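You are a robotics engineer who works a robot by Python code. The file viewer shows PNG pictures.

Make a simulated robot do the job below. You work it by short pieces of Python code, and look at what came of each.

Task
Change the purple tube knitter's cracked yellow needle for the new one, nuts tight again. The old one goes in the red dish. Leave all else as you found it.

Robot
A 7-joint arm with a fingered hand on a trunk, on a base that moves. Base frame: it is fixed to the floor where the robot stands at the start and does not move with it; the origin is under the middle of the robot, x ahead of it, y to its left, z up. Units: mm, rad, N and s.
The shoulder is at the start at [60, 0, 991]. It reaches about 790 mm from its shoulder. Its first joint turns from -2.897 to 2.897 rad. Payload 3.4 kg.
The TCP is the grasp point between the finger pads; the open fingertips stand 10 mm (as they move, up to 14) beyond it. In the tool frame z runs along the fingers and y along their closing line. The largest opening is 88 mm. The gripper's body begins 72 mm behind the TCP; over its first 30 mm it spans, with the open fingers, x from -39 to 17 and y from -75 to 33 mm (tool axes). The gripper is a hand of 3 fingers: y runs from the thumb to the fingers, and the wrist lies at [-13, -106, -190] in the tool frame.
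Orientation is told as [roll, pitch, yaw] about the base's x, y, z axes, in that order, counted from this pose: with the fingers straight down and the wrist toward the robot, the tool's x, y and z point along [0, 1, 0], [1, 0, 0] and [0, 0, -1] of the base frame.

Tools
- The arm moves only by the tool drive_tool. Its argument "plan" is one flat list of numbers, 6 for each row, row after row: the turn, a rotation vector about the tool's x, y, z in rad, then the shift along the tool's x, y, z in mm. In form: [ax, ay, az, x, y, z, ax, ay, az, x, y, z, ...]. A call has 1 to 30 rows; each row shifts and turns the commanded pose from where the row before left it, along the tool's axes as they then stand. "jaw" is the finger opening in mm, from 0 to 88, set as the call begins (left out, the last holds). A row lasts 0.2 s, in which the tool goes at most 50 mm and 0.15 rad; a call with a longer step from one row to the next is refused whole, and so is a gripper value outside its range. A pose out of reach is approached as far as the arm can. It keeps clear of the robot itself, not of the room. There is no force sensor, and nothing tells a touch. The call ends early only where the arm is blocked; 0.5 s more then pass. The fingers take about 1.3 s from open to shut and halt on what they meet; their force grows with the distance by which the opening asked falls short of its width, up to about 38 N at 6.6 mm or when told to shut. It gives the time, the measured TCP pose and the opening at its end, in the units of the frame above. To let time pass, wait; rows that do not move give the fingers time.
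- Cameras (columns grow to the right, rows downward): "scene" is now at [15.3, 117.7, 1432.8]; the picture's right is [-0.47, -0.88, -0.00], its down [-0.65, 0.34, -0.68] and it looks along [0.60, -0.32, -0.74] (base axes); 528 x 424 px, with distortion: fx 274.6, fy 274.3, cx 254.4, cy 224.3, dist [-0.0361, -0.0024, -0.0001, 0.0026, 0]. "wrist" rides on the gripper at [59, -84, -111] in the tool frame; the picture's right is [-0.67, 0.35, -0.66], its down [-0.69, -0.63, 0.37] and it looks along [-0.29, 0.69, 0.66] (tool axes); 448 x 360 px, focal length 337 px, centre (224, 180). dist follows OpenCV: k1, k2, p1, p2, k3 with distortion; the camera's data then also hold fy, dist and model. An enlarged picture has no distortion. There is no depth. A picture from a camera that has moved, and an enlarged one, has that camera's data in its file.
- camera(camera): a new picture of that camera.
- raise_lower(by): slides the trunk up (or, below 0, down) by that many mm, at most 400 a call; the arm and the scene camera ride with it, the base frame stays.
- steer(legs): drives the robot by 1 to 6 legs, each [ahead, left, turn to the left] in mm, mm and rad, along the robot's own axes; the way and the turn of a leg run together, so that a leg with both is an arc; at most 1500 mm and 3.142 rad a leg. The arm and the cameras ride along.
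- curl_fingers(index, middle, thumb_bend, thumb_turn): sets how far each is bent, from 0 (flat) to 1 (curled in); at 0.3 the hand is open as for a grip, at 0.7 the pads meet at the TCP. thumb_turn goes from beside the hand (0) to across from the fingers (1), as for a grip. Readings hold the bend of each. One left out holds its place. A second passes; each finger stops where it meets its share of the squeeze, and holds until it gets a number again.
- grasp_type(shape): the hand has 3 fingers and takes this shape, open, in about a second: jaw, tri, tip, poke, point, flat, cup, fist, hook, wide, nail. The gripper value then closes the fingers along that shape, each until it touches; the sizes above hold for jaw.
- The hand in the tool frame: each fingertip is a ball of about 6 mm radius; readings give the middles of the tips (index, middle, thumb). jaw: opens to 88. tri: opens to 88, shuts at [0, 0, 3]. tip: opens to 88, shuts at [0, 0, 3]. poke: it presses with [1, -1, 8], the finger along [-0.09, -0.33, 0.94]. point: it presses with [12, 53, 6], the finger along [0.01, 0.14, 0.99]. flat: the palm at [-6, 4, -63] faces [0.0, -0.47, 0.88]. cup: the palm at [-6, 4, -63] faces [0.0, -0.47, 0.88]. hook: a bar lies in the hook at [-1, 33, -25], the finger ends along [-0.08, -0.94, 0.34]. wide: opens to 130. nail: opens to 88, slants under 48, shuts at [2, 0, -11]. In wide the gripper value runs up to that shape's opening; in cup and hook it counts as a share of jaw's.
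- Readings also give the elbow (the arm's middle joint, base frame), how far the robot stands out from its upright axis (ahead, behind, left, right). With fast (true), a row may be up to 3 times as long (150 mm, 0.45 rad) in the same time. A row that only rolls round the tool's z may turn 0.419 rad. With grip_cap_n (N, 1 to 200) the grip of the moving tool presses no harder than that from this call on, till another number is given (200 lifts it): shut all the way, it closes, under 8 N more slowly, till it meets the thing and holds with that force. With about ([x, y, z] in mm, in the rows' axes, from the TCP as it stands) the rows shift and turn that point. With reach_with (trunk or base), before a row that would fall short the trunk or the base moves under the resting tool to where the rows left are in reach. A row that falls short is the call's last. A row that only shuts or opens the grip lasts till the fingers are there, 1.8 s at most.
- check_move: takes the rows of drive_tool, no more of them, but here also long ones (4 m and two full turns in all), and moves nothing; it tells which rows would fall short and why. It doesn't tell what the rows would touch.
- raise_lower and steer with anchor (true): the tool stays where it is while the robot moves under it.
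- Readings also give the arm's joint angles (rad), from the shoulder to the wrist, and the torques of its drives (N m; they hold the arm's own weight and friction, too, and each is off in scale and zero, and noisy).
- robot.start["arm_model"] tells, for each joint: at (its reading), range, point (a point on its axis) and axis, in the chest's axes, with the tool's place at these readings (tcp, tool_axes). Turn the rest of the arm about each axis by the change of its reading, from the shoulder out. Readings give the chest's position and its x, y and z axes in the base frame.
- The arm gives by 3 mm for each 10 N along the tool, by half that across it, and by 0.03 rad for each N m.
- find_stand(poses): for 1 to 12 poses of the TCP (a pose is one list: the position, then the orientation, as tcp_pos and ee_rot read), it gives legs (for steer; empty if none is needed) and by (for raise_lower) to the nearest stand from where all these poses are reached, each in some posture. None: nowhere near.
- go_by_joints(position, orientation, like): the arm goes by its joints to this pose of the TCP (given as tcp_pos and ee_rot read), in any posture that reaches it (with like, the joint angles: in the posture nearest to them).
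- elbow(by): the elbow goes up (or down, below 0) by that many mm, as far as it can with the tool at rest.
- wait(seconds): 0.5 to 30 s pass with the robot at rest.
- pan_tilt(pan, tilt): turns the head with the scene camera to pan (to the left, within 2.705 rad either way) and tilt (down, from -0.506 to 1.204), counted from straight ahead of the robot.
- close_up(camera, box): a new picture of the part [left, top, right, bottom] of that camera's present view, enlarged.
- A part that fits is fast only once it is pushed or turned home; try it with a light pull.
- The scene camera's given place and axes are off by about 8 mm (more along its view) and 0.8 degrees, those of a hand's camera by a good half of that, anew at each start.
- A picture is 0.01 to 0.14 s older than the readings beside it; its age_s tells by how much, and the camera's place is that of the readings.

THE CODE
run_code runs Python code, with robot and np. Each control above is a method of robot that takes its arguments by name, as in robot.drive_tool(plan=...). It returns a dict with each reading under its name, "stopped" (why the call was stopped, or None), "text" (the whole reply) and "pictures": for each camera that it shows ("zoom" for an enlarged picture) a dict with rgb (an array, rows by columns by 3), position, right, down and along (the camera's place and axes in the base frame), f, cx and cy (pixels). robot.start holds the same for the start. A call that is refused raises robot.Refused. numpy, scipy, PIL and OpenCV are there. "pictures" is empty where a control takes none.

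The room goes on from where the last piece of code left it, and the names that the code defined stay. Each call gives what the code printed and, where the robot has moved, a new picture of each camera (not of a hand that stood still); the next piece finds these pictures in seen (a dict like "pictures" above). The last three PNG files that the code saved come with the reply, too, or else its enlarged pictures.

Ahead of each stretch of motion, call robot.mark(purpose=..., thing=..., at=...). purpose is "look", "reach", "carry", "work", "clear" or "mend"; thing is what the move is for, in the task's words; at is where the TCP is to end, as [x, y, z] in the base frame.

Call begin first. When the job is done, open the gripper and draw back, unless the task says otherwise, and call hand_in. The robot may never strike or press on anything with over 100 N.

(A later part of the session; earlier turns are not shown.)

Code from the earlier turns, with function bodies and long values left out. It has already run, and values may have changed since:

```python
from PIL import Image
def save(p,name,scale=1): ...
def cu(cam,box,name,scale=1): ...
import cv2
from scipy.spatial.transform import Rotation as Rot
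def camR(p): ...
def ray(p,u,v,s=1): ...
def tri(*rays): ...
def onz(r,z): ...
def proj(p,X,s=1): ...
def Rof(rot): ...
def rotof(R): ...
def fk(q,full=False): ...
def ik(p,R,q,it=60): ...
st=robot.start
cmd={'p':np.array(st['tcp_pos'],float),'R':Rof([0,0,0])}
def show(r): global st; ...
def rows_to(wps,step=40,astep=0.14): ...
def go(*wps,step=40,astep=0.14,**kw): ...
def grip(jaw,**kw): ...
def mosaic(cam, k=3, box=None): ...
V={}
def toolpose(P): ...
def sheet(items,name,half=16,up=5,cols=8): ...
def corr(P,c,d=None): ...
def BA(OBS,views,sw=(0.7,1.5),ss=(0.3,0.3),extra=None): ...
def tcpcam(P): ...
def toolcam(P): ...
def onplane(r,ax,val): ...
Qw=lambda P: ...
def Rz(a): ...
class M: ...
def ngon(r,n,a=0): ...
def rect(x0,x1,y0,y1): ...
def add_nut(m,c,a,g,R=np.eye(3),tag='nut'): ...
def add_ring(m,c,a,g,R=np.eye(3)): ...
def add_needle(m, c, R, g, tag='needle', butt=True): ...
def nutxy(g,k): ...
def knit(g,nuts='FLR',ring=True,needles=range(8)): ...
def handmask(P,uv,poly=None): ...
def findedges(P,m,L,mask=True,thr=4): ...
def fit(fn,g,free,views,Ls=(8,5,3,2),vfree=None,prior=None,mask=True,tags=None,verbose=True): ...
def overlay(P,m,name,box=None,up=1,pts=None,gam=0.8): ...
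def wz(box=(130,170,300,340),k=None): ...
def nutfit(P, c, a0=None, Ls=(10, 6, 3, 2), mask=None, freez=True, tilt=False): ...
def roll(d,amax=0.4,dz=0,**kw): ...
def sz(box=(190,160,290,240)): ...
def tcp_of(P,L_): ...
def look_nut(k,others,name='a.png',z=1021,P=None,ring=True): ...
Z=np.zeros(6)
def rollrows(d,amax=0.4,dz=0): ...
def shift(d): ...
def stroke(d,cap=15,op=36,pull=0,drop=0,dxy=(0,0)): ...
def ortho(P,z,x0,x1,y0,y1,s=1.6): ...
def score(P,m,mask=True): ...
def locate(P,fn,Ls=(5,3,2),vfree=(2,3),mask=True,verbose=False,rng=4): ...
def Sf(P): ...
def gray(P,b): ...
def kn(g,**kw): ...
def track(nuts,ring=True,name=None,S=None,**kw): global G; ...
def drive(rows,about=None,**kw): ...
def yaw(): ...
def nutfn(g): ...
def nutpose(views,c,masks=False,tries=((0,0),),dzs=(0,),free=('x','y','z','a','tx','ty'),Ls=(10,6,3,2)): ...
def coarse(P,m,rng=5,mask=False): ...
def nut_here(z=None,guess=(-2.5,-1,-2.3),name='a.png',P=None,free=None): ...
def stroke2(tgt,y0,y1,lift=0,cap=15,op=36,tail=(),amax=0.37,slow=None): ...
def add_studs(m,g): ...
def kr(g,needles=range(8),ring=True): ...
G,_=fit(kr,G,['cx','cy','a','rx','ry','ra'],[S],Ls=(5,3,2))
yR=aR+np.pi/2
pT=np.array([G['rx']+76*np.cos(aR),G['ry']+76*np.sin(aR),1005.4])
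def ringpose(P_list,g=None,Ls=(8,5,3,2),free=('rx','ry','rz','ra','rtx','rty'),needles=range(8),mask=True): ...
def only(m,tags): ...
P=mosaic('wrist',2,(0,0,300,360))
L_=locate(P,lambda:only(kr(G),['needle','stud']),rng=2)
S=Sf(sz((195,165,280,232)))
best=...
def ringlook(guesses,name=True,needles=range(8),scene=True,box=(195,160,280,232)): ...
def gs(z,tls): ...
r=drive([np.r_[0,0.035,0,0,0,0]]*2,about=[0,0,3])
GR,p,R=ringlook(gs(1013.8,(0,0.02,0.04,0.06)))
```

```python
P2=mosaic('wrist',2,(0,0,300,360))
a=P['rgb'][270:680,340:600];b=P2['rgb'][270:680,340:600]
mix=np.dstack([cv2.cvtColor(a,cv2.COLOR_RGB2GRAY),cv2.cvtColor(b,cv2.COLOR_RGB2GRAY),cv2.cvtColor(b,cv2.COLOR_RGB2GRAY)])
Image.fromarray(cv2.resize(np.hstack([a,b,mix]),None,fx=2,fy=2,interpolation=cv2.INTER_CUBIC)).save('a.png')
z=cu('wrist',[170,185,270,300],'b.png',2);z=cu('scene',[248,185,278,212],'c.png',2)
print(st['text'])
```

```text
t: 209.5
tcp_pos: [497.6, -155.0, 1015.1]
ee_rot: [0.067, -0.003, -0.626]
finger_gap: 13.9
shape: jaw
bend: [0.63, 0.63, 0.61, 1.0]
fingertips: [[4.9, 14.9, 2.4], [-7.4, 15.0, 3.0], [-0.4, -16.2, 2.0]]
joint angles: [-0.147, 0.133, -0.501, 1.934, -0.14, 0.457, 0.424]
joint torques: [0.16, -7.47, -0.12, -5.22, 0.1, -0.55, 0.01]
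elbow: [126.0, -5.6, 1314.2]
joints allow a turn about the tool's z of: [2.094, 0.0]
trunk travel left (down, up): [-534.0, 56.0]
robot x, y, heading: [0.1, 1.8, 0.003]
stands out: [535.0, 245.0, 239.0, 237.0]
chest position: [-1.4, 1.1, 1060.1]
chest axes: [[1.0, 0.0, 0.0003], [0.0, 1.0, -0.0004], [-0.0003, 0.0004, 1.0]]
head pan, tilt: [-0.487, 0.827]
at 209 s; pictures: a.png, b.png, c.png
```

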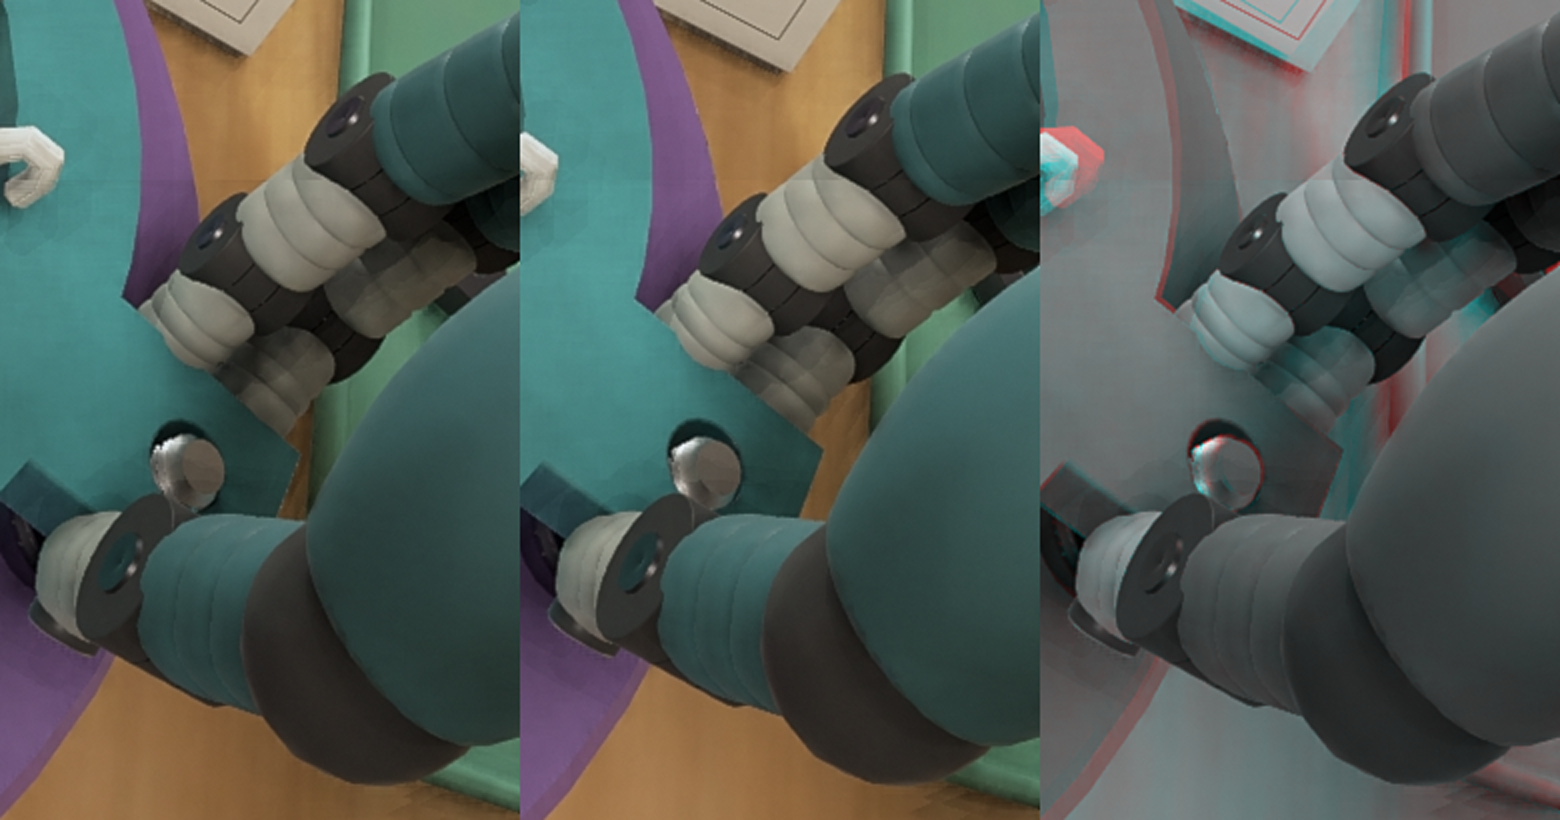

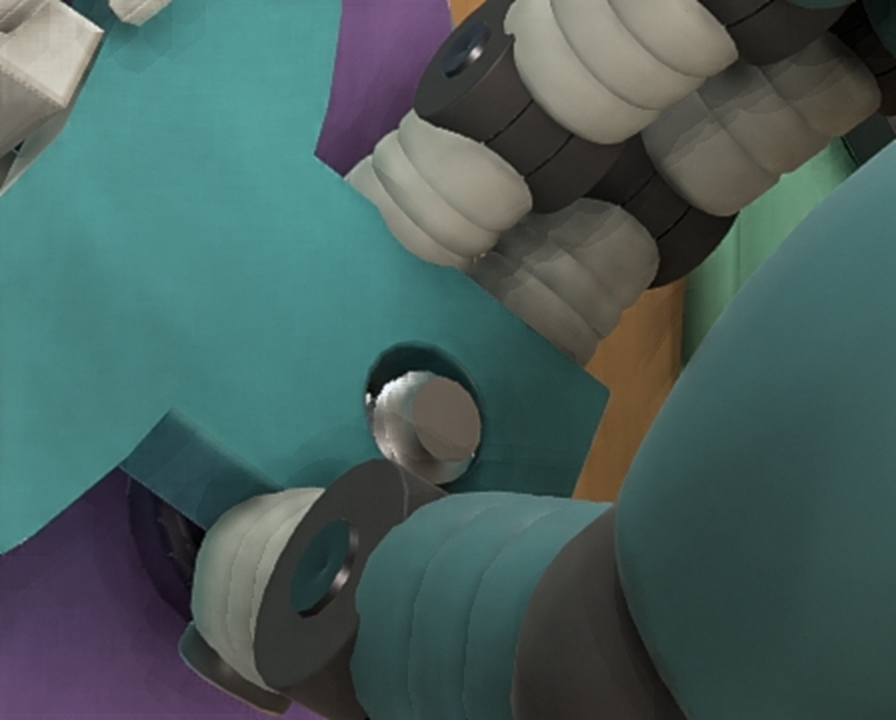

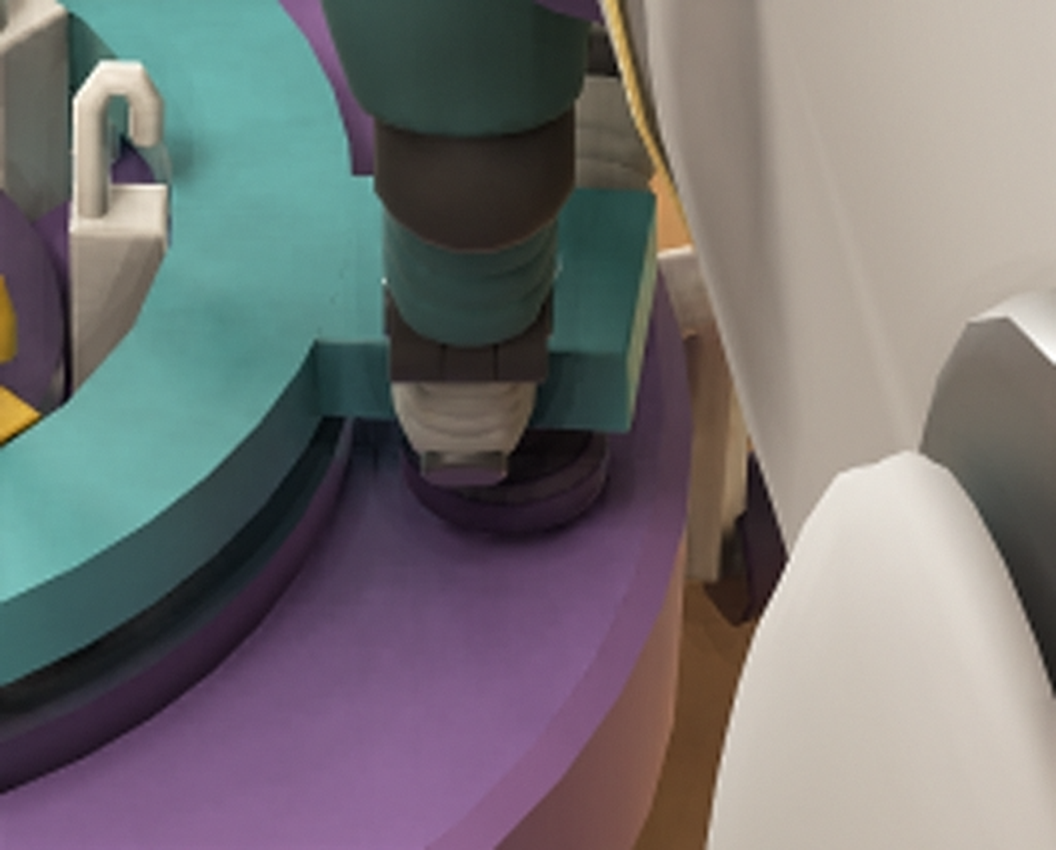

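```python
za=cu('wrist',[60,0,125,50],'a.png',2);zb=cu('scene',[204,201,222,216],'b.png',2)
P3=mosaic('wrist',4,(0,0,260,300));L3=locate(P3,lambda:only(kr(GR),['needle','stud']),rng=2)
def krh(g,needles=range(8)):
    m=kr(g,needles);Rr=Rot.from_rotvec([g['rtx'],g['rty'],0]).as_matrix()@Rz(g['ra']);c=np.array([g['rx'],g['ry'],g['rz']])
    for i in range(3): m.circle(g['hr'],0.2,Rr,c+Rr@Rz(i*2*np.pi/3)@[g['Rn'],0,0],'ring',16)
    return m
GR['hr']=G['hr']=4.9
overlay(L3,krh(GR),'c.png')
```

```text
at 209 s; pictures: a.png, b.png, c.png
```

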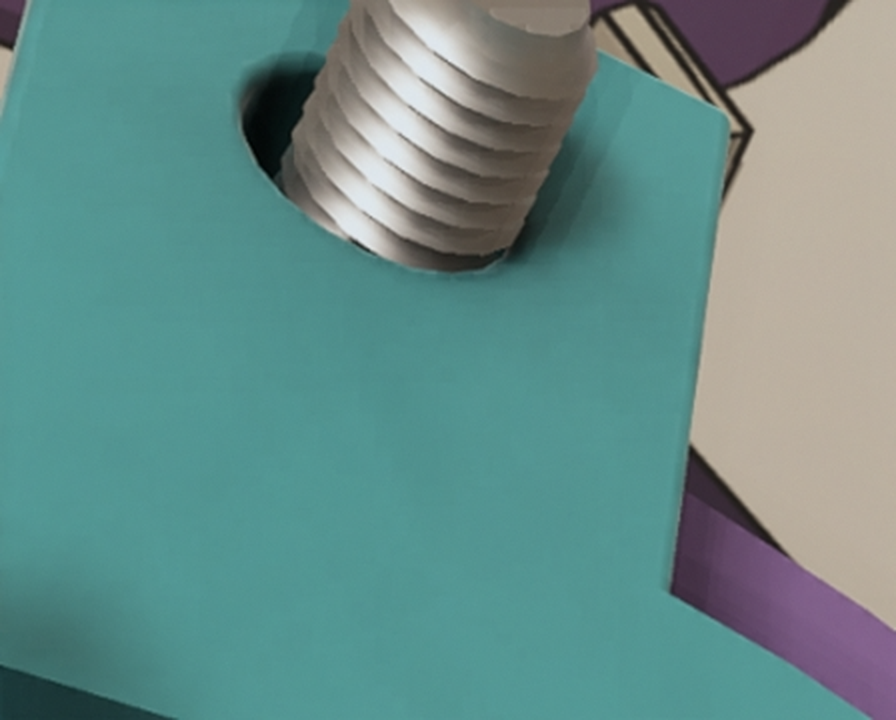

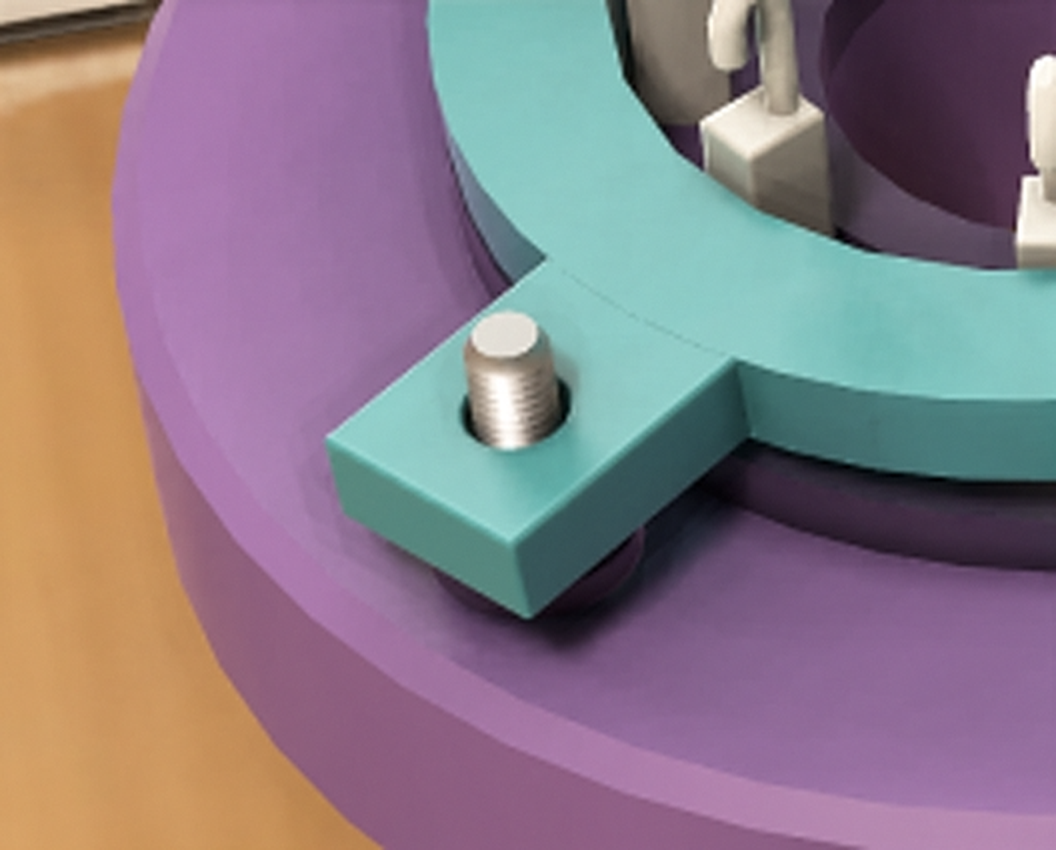

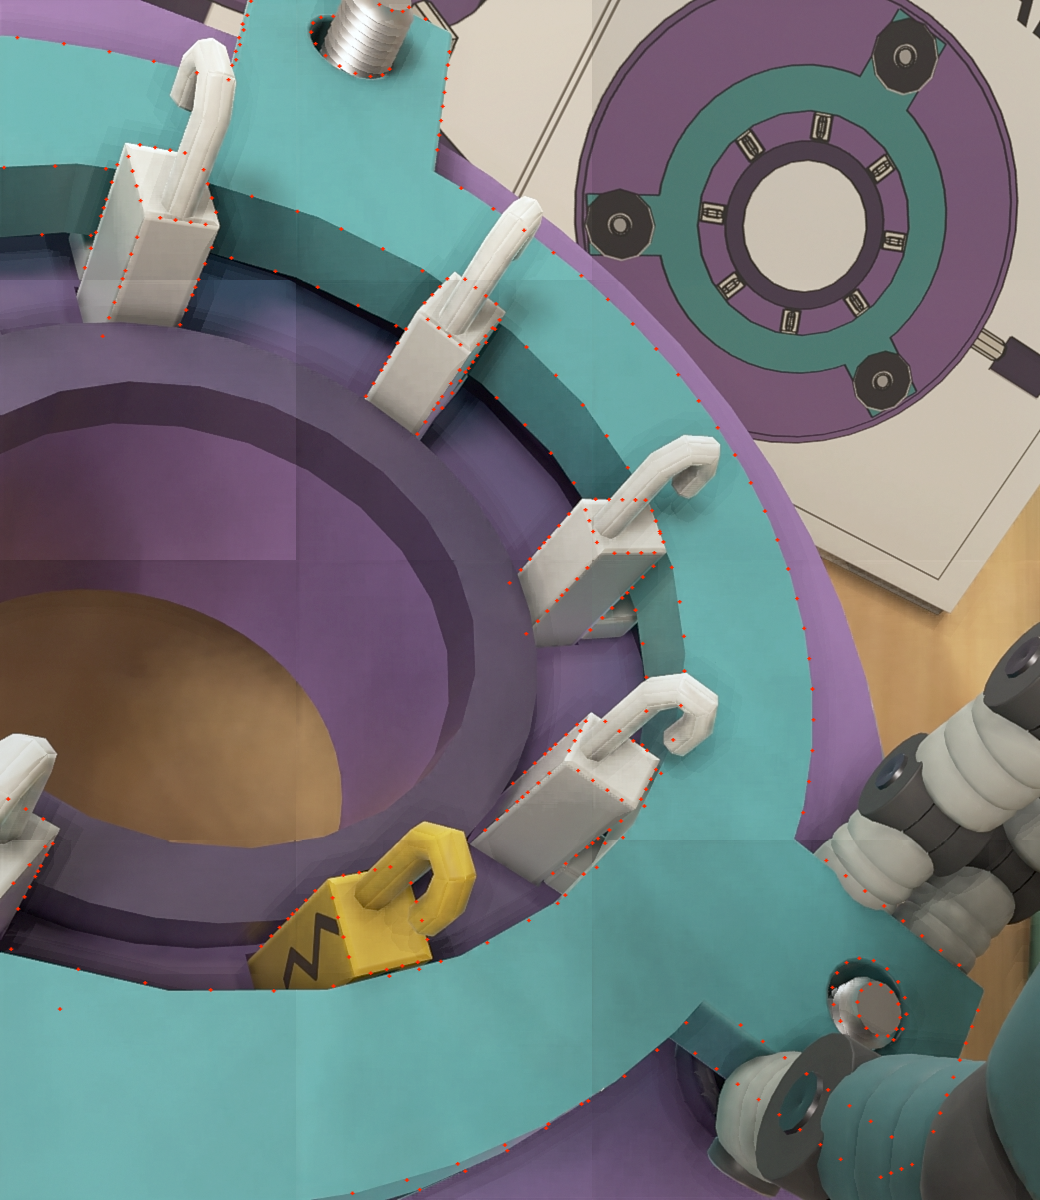

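```python
robot.mark(purpose='work',thing='ring',at=cmd['p'].tolist())
r=drive([np.r_[0,0,0.02,0,-1.4,0],Z,np.r_[0,0.04,0,0,0,0]],about=[0,0,3]);print(r['fingertips'])
GR,p,R=ringlook(gs(1014,(0.02,0.04,0.06)))
```

```text
t 210.6 stop None tcp [496.7, -155.2, 1014.6] rot [0.108, -0.004, -0.649] gap 14.1 | cmd [ 495.5 -154.8 1012.3] [0.11, 0.001, -0.644] chest z 1060.1
[[4.9, 14.9, 2.4], [-7.4, 15.0, 3.0], [-0.4, -16.2, 2.0]]
 tcp [ 496.3  -154.2  1014.51] -cmd [0.83 0.65 2.23] 
 ring {'rx': 541.52, 'ry': -91.145, 'rz': 1013.012, 'ra': -0.105, 'rtx': -0.014, 'rty': 0.02} score 293 vs knitter 0.45 0.14 0.0003
 centre in tool [76.96 -2.11  9.83] normal in tool [0.13, 0.01, -0.991]
  hole F bottom z 1001.5 off stud [0.23 0.01]
  hole L bottom z 1002.7 off stud [ 0.22 -0.01]
  hole R bottom z 1004.8 off stud [0.28 0.  ]
at 211 s; pictures: scene, wrist, a.png, b.png
```

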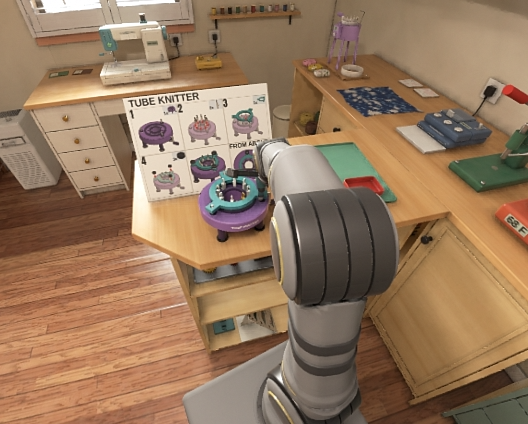

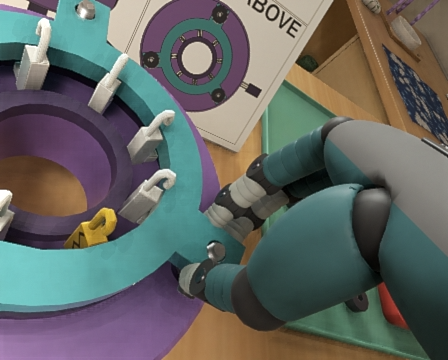

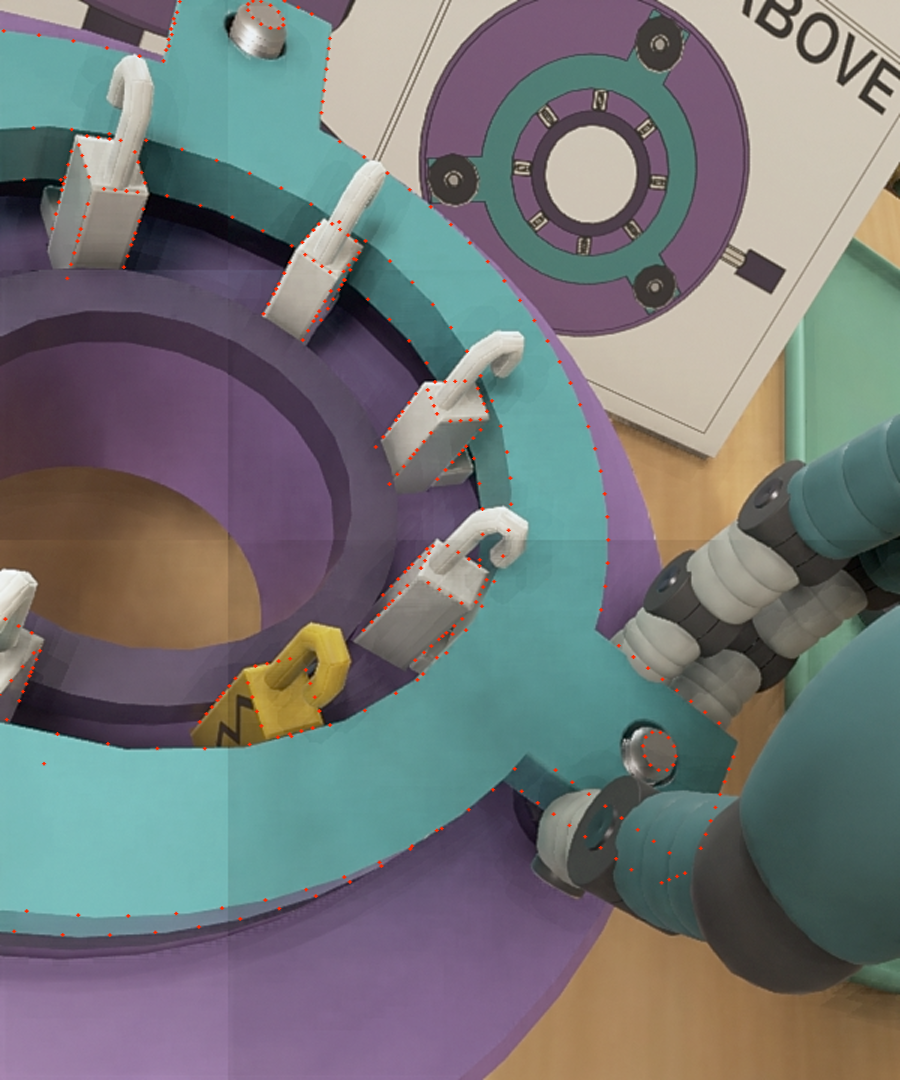

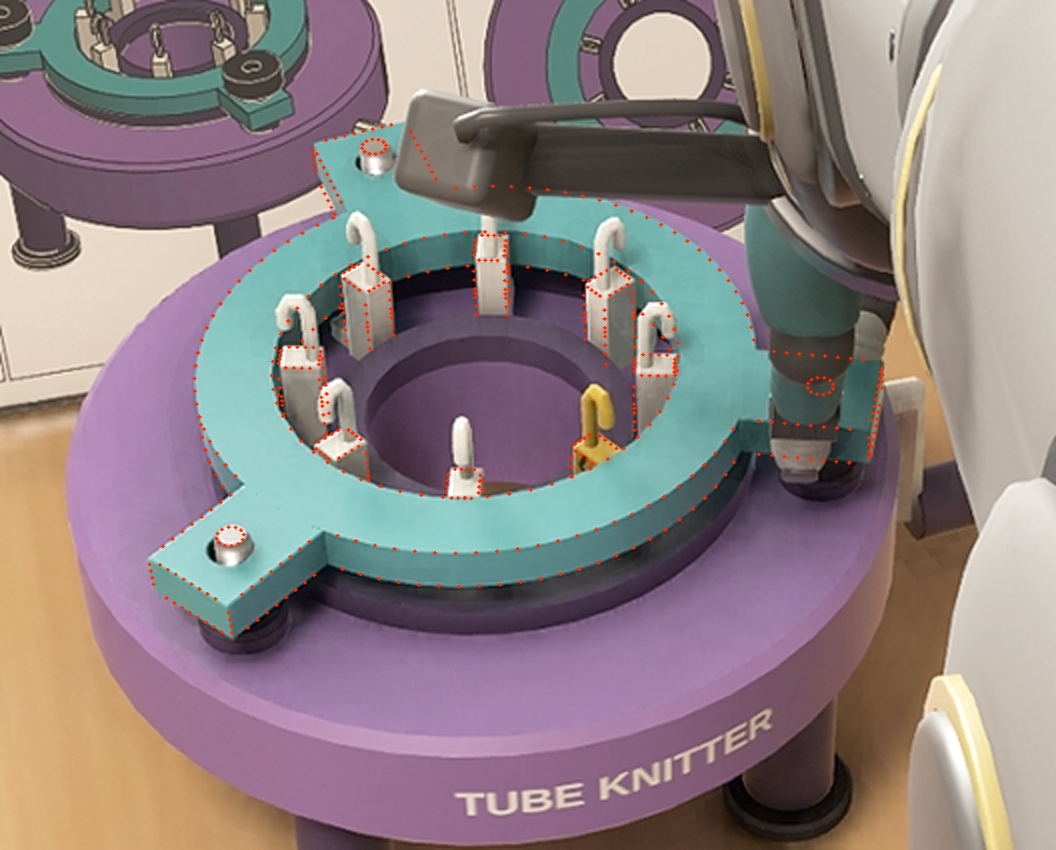

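```python
robot.mark(purpose='carry',thing='ring',at=[528,72,911])
def wrot(v): return np.r_[cmd['R'].T@np.array(v,float),0,0,0]
r=drive([wrot([0.014,-0.02,0])+shift([-0.2,0,2]),shift([0,0,4]),shift([0,0,4])],about=[0,0,3])
GR,p,R=ringlook(gs(1024.5,(0,0.03,0.06)))
```

```text
t 211.7 stop None tcp [495.4, -154.4, 1024.7] rot [0.131, -0.007, -0.65] gap 14.1 | cmd [ 495.  -155.  1022.3] [0.133, -0.006, -0.644] chest z 1060.1
 tcp [ 495.43 -154.47 1024.01] -cmd [0.38 0.53 1.74] 
 ring {'rx': 541.509, 'ry': -91.044, 'rz': 1023.368, 'ra': -0.111, 'rtx': -0.008, 'rty': 0.014} score 309 vs knitter 0.43 0.24 -0.0058
 centre in tool [77.61 -1.73 11.  ] normal in tool [0.147, 0.013, -0.989]
  hole F bottom z 1012.3 off stud [ 0.24 -0.29]
  hole L bottom z 1013.3 off stud [0.71 0.35]
  hole R bottom z 1014.5 off stud [-0.06  0.44]
at 212 s; pictures: scene, wrist, a.png, b.png
```

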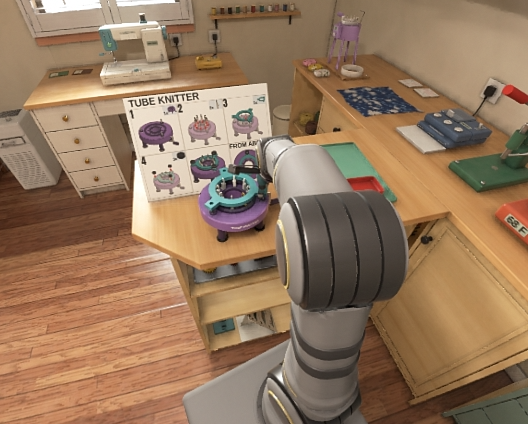

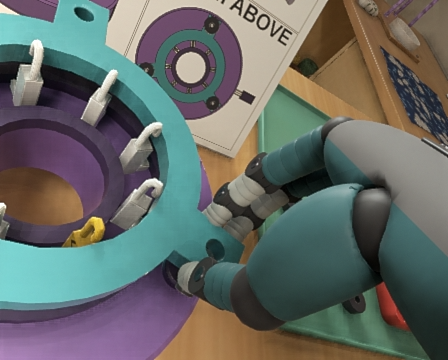

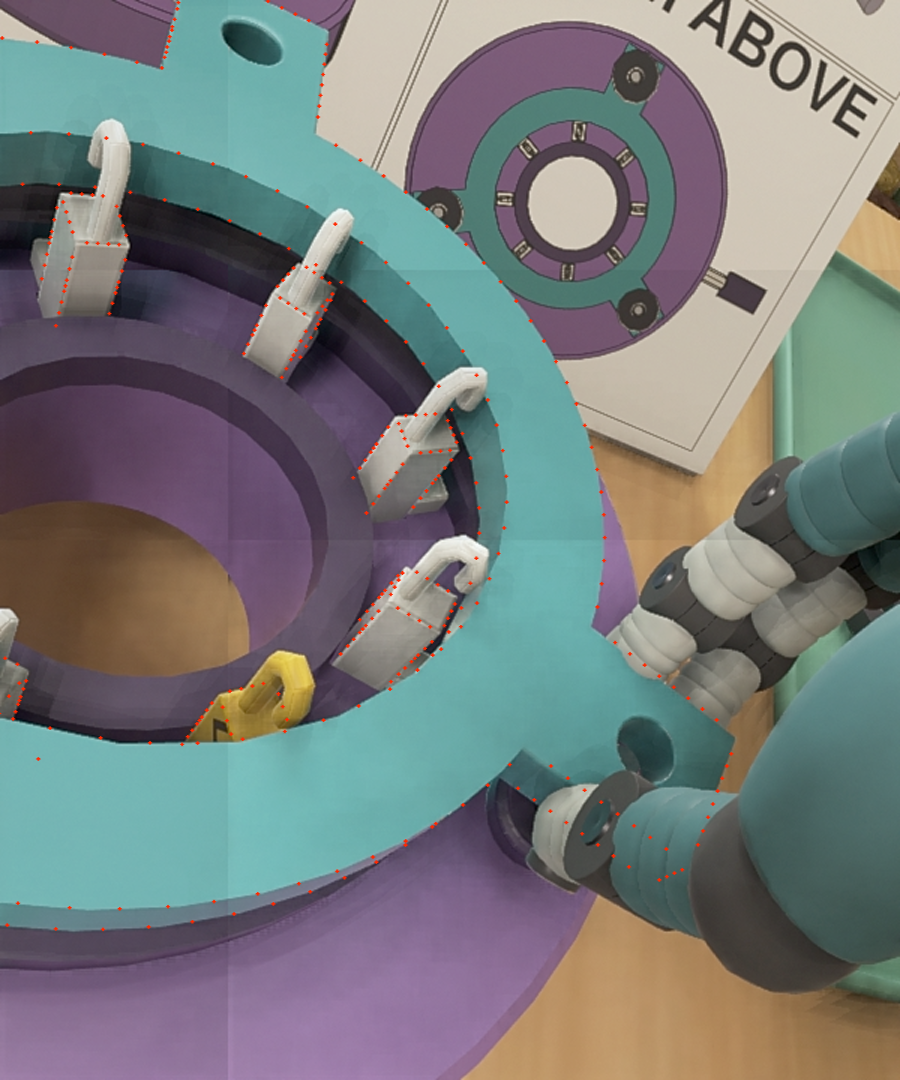

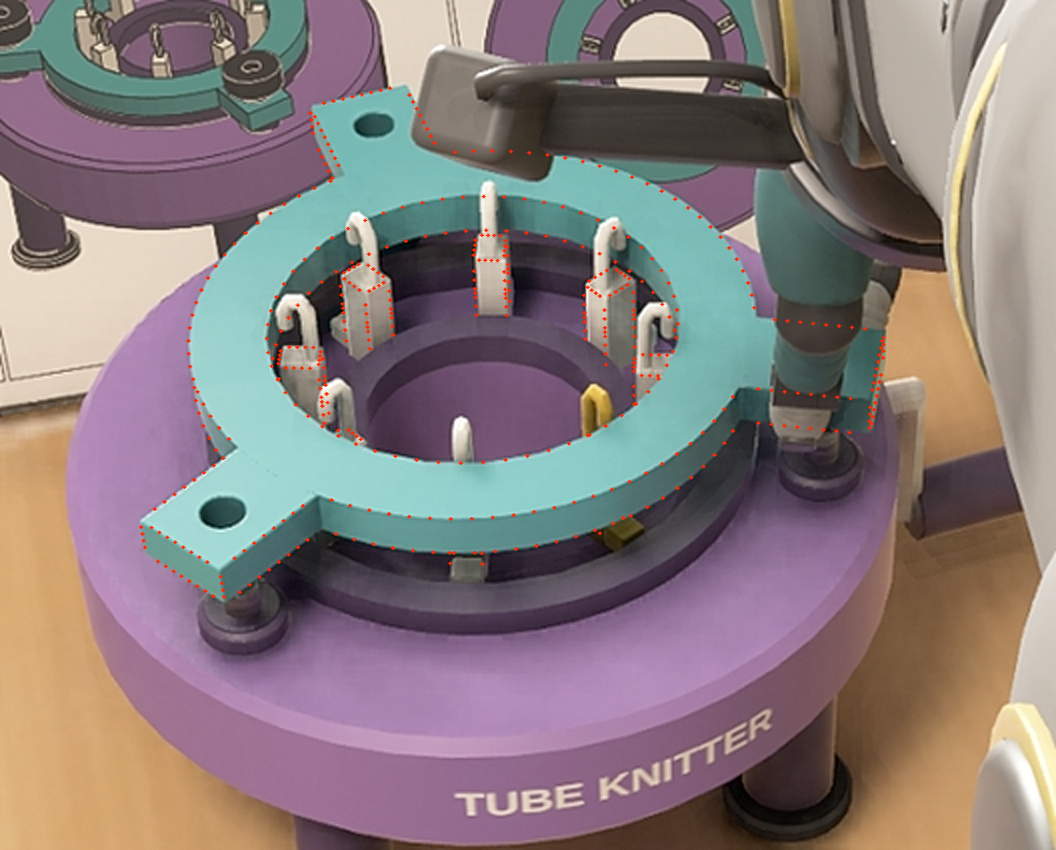

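```python
r=drive([wrot([0.008,-0.014,0])+shift([-0.2,-0.1,3]),shift([0,0,5]),shift([0,0,6]),shift([0,0,7]),shift([0,0,7]),shift([0,0,5])],about=[0,0,3])
GR,p,R=ringlook(gs(1057.5,(0,0.03,0.06,0.12)),box=(190,150,285,228))
```

```text
t 213.3 stop None tcp [495.6, -153.9, 1055.1] rot [0.151, -0.014, -0.65] gap 13.7 | cmd [ 494.4 -155.4 1055.3] [0.148, -0.013, -0.644] chest z 1060.1
 tcp [ 494.73 -154.19 1056.05] -cmd [0.34 1.18 0.79] 
 ring {'rx': 542.553, 'ry': -92.209, 'rz': 1058.145, 'ra': -0.105, 'rtx': -0.001, 'rty': 0.013} score 241 vs knitter 1.48 -0.93 -0.0003
 centre in tool [77.72  0.62  9.57] normal in tool [0.156, 0.024, -0.987]
  hole F bottom z 1047.2 off stud [ 1.35 -0.95]
  hole L bottom z 1048.5 off stud [ 1.38 -0.92]
  hole R bottom z 1048.8 off stud [ 1.34 -0.92]
at 213 s; pictures: scene, wrist, a.png, b.png
```

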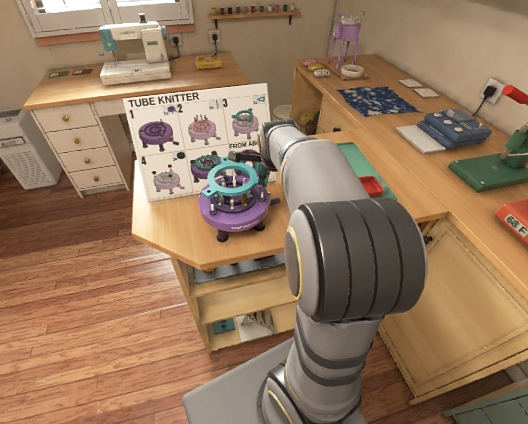

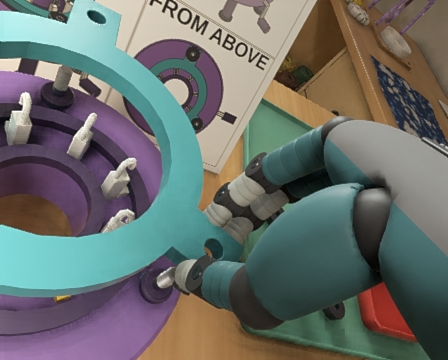

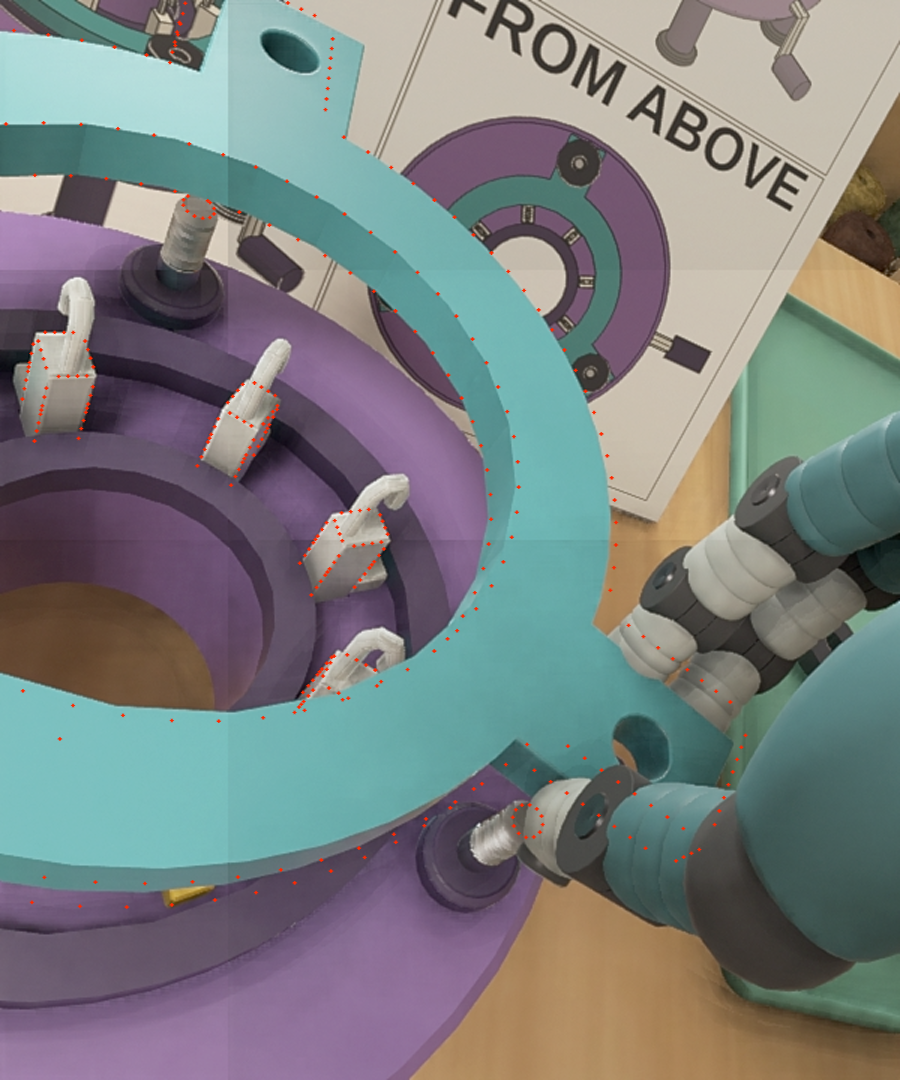

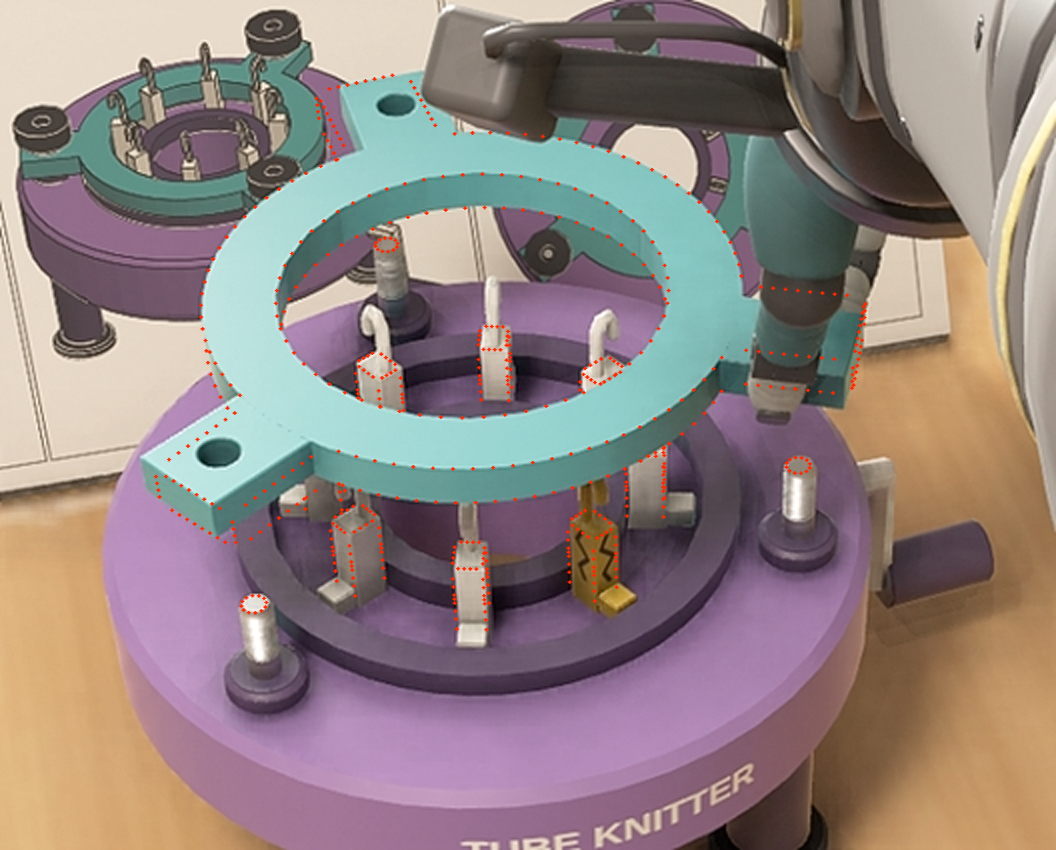

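```python
gg=[]
for da_ in (-0.05,-0.08,-0.11):
    g=dict(GR);g['ra']+=da_;g['ry']-=0.5;gg.append(g)
GR,p,R=ringlook(gg,box=(190,150,285,228))
Rr=Rot.from_rotvec([GR['rtx'],GR['rty'],0]).as_matrix()@Rz(GR['ra']);cR=np.array([GR['rx'],GR['ry'],GR['rz']])
HOLD=(cmd['R'].T@(cR-p),cmd['R'].T@Rr);print(HOLD,st['fingertips'])
def ring_target(c,a,bias=np.zeros(3)):
    Rt=Rz(a)@HOLD[1].T;return np.array(c)-Rt@HOLD[0]-bias,Rt
aP=np.radians(190)+2*np.pi/3-2*np.pi;print(aP)
pP,RP=ring_target([603,86,911],aP);print(pP,rotof(RP))
rows,_,_=rows_to([(pP+[0,0,150],RP),(pP,RP)],step=50);print(robot.check_move(plan=[float(x) for x in np.ravel(rows)])['text'])
```

```text
tcp [ 494.71 -154.16 1056.05] -cmd [0.32 1.21 0.79] 
 ring {'rx': 544.643, 'ry': -92.877, 'rz': 1056.253, 'ra': -0.17, 'rtx': 0.0, 'rty': 0.009} score 314 vs knitter 3.57 -1.59 -0.0652
 centre in tool [78.15  2.66 11.58] normal in tool [0.154, 0.022, -0.988]
  hole F bottom z 1045.5 off stud [ 2.77 -6.65]
  hole L bottom z 1046.5 off stud [8.21 0.34]
  hole R bottom z 1046.7 off stud [-0.56  1.55]
(array([78.15,  3.13, 11.49]), array([[ 0.45,  0.88,  0.15],
       [ 0.89, -0.46,  0.02],
       [ 0.09,  0.13, -0.99]])) [[6.8, 13.6, 3.7], [-7.3, 13.9, 2.6], [2.9, -16.2, 2.2]]
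-0.8726646259971647
[525.3   71.49 910.37] [ 0.15 -0.02 -1.35]
every row is in reach
fingertips at the last pose, as now bent (base frame): [[536.0, 60.0, 909.0], [523.0, 57.0, 908.0], [526.0, 89.0, 910.0]]
at 213 s; pictures: scene, wrist, a.png, b.png
```

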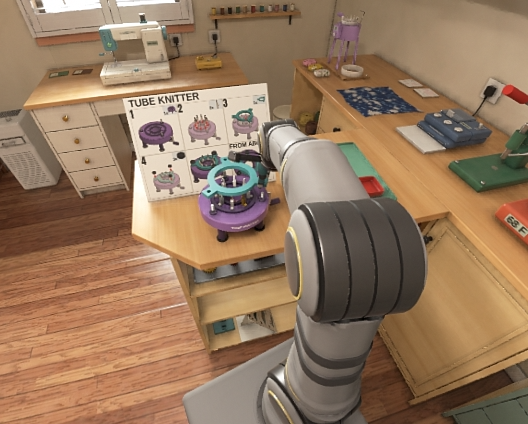

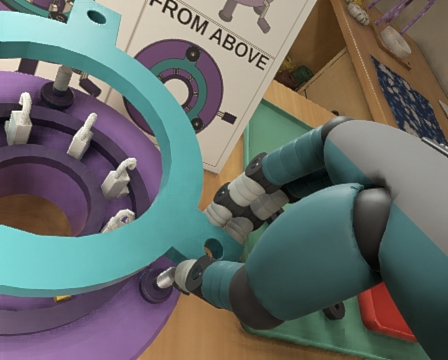

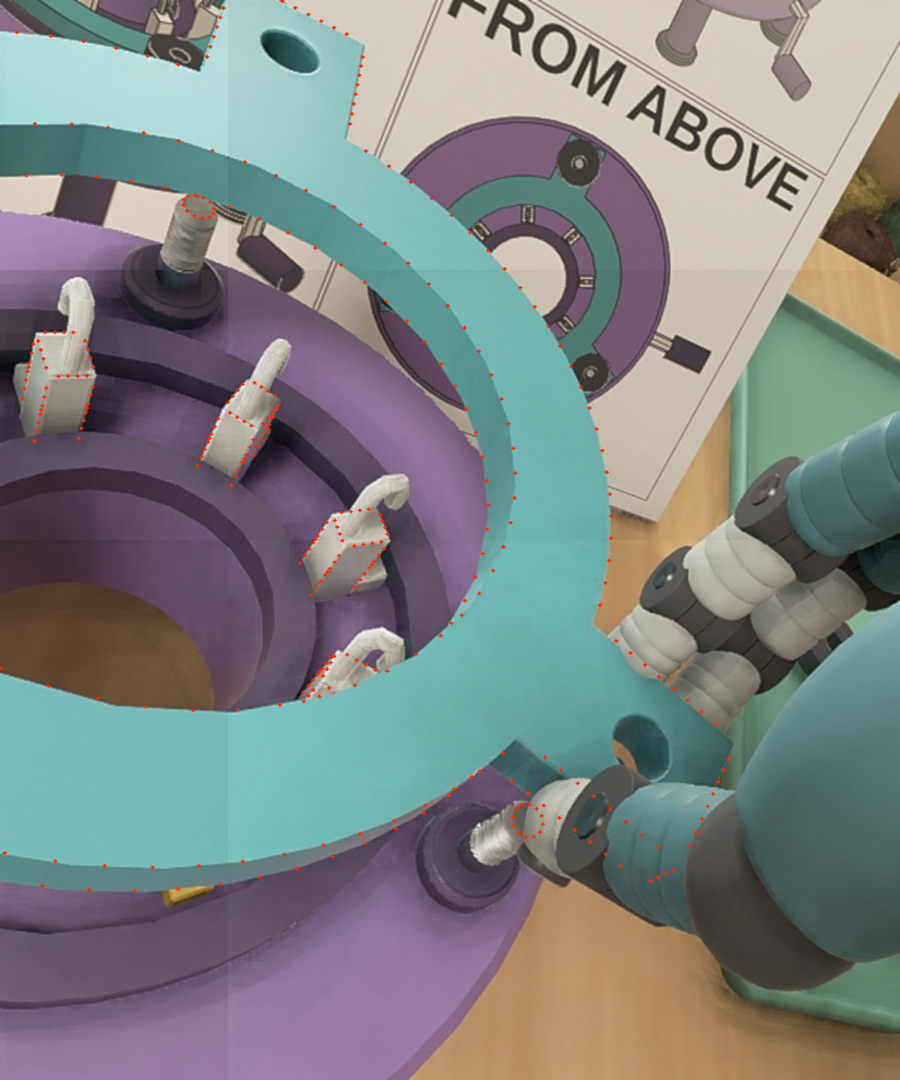

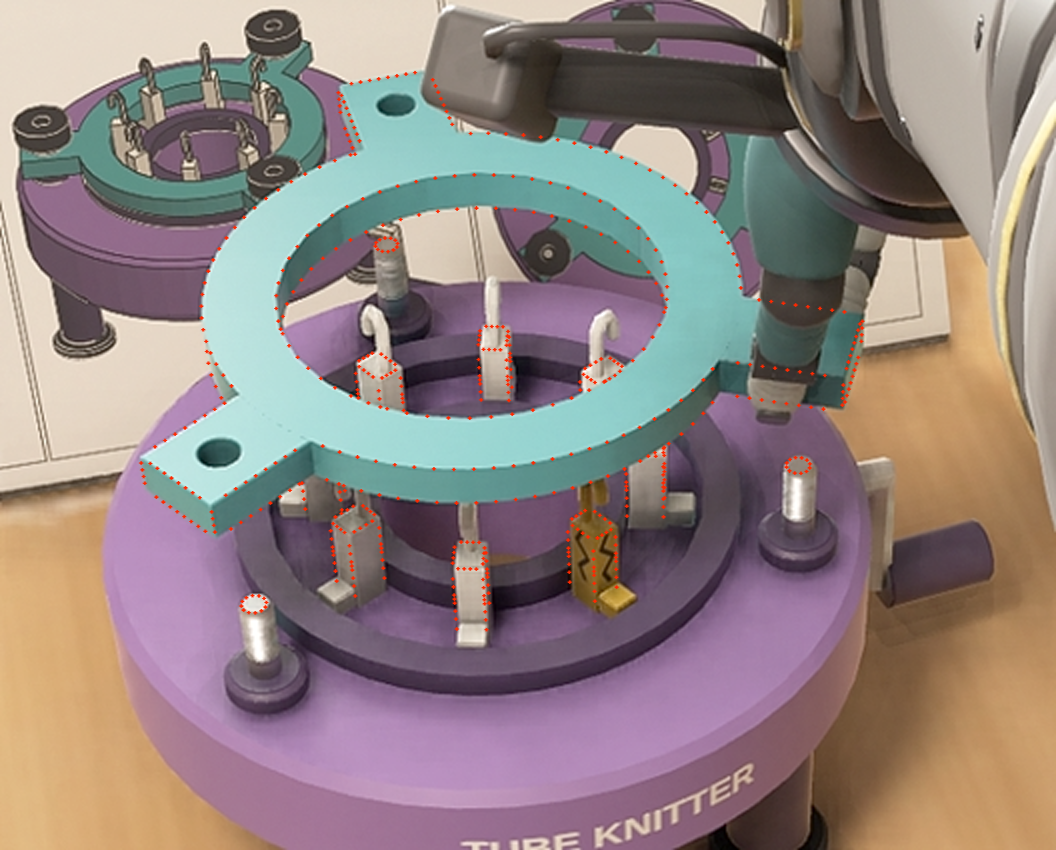

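```python
def smooth(pts,Rs,n):
    # rows along a smooth curve through pts, easing in and out
    from scipy.interpolate import PchipInterpolator
    from scipy.spatial.transform import Slerp
    pts=np.array([cmd['p']]+list(pts),float);Rs=[cmd['R']]+[R_ if np.ndim(R_)==2 else Rof([0,0,R_]) for R_ in Rs]
    ang=[np.linalg.norm(Rot.from_matrix(a.T@b).as_rotvec()) for a,b in zip(Rs,Rs[1:])]
    s=np.r_[0,np.cumsum(np.maximum(np.linalg.norm(np.diff(pts,axis=0),axis=1),np.array(ang)*300))]
    f=PchipInterpolator(s,pts);sl=Slerp(s,Rot.from_matrix(Rs));k=np.arange(n)+0.5
    v=np.minimum(1,np.minimum(k+0.3,n-k+0.3)/2.8);u=np.minimum(np.cumsum(v)/v.sum()*s[-1],s[-1])
    rows=[];p=cmd['p'].copy();R=cmd['R'].copy()
    for x in u:
        p1=f(x);R1=sl([x]).as_matrix()[0];rows.append(np.r_[Rot.from_matrix(R.T@R1).as_rotvec(),R.T@(p1-p)]);p,R=p1,R1
    return rows
def glide(pts,Rs,vmax=40,amax=0.145,**kw):
    for n in range(2,31):
        rows=np.array(smooth(pts,Rs,n))
        if np.linalg.norm(rows[:,3:],axis=1).max()<=vmax and np.linalg.norm(rows[:,:3],axis=1).max()<=amax: return drive(list(rows),**kw)
    raise ValueError('too long')
pP=pP-[0.5,1,0.8];p0=cmd['p'].copy();R0_=cmd['R'].copy()
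Rm=R0_@Rot.from_rotvec(Rot.from_matrix(R0_.T@RP).as_rotvec()*0.15).as_matrix()
r=glide([p0+[2,25,12],pP+[-2,-25,155],pP+[0,0,120],pP+[0,0,20]],[Rm,RP,RP,RP],vmax=26)
def ring_only(g):
    m=M();add_ring(m,[g['rx'],g['ry'],g['rz']],g['ra'],g,Rot.from_rotvec([g['rtx'],g['rty'],0]).as_matrix());return m
def ring_guess(p,R,H=None):
    H=H or HOLD;c=p+R@H[0];Rr=R@H[1];n=Rr[:,2];rv=np.cross([0,0,1],n);Rz_=Rot.from_rotvec(rv).as_matrix().T@Rr
    g=dict(G);g.update(rx=c[0],ry=c[1],rz=c[2],ra=np.arctan2(Rz_[1,0],Rz_[0,0]),rtx=rv[0],rty=rv[1]);return g
def ring_inhand(P,name='a.png',extra=()):
    p,R=tcpcam(P);Pc=P if P.get('located') else Qw(P)
    Tt=toolcam(Pc);R=camR(Pc)@camR(Tt).T;p=Pc['position']-R@Tt['position'];best=None;piv=np.array([0,0,3.])
    for ty in (0,-0.04,-0.08,0.04):
        for tz in (0,0.05,-0.05):
            D=Rot.from_rotvec([0,ty,tz]).as_matrix();g=ring_guess(p,R,(piv+D@(HOLD[0]-piv),D@HOLD[1]))
            g,_=fit(ring_only,g,['rx','ry','rz','ra','rtx','rty'],[Pc]+list(extra),Ls=(10,6,3,2),verbose=False);sc=sum(score(v,ring_only(g)) for v in [Pc]+list(extra))
            if best is None or sc>best[0]: best=(sc,g)
    g=best[1];Rr=Rot.from_rotvec([g['rtx'],g['rty'],0]).as_matrix()@Rz(g['ra']);c=np.array([g['rx'],g['ry'],g['rz']])
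    print(' tcp',p,'-cmd',p-cmd['p'],'ring',{k:round(float(g[k]),3) for k in('rx','ry','rz','ra','rtx','rty')},'score',round(best[0]),'\n centre in tool',R.T@(c-p),'normal',(R.T@Rr[:,2]).round(3).tolist())
    if name: overlay(Pc,ring_only(g),name,up=1.5)
    return g,(R.T@(c-p),R.T@Rr),p,R
V['wP1']=mosaic('wrist',2,(0,0,300,360));GP,H2,p,R=ring_inhand(V['wP1'])
```

```text
t 217.4 stop None tcp [526.9, 71.6, 932.0] rot [0.153, -0.025, -1.347] gap 12.9 | cmd [524.8  70.5 929.6] [0.153, -0.02, -1.347] chest z 1060.1
 tcp [526.83  70.79 931.43] -cmd [2.03 0.3  1.86] ring {'rx': 604.269, 'ry': 88.144, 'rz': 927.122, 'ra': -0.845, 'rtx': -0.013, 'rty': 0.068} score 125 
 centre in tool [77.77  0.04 16.38] normal [0.221, 0.025, -0.975]
at 217 s; pictures: scene, wrist, a.png
```

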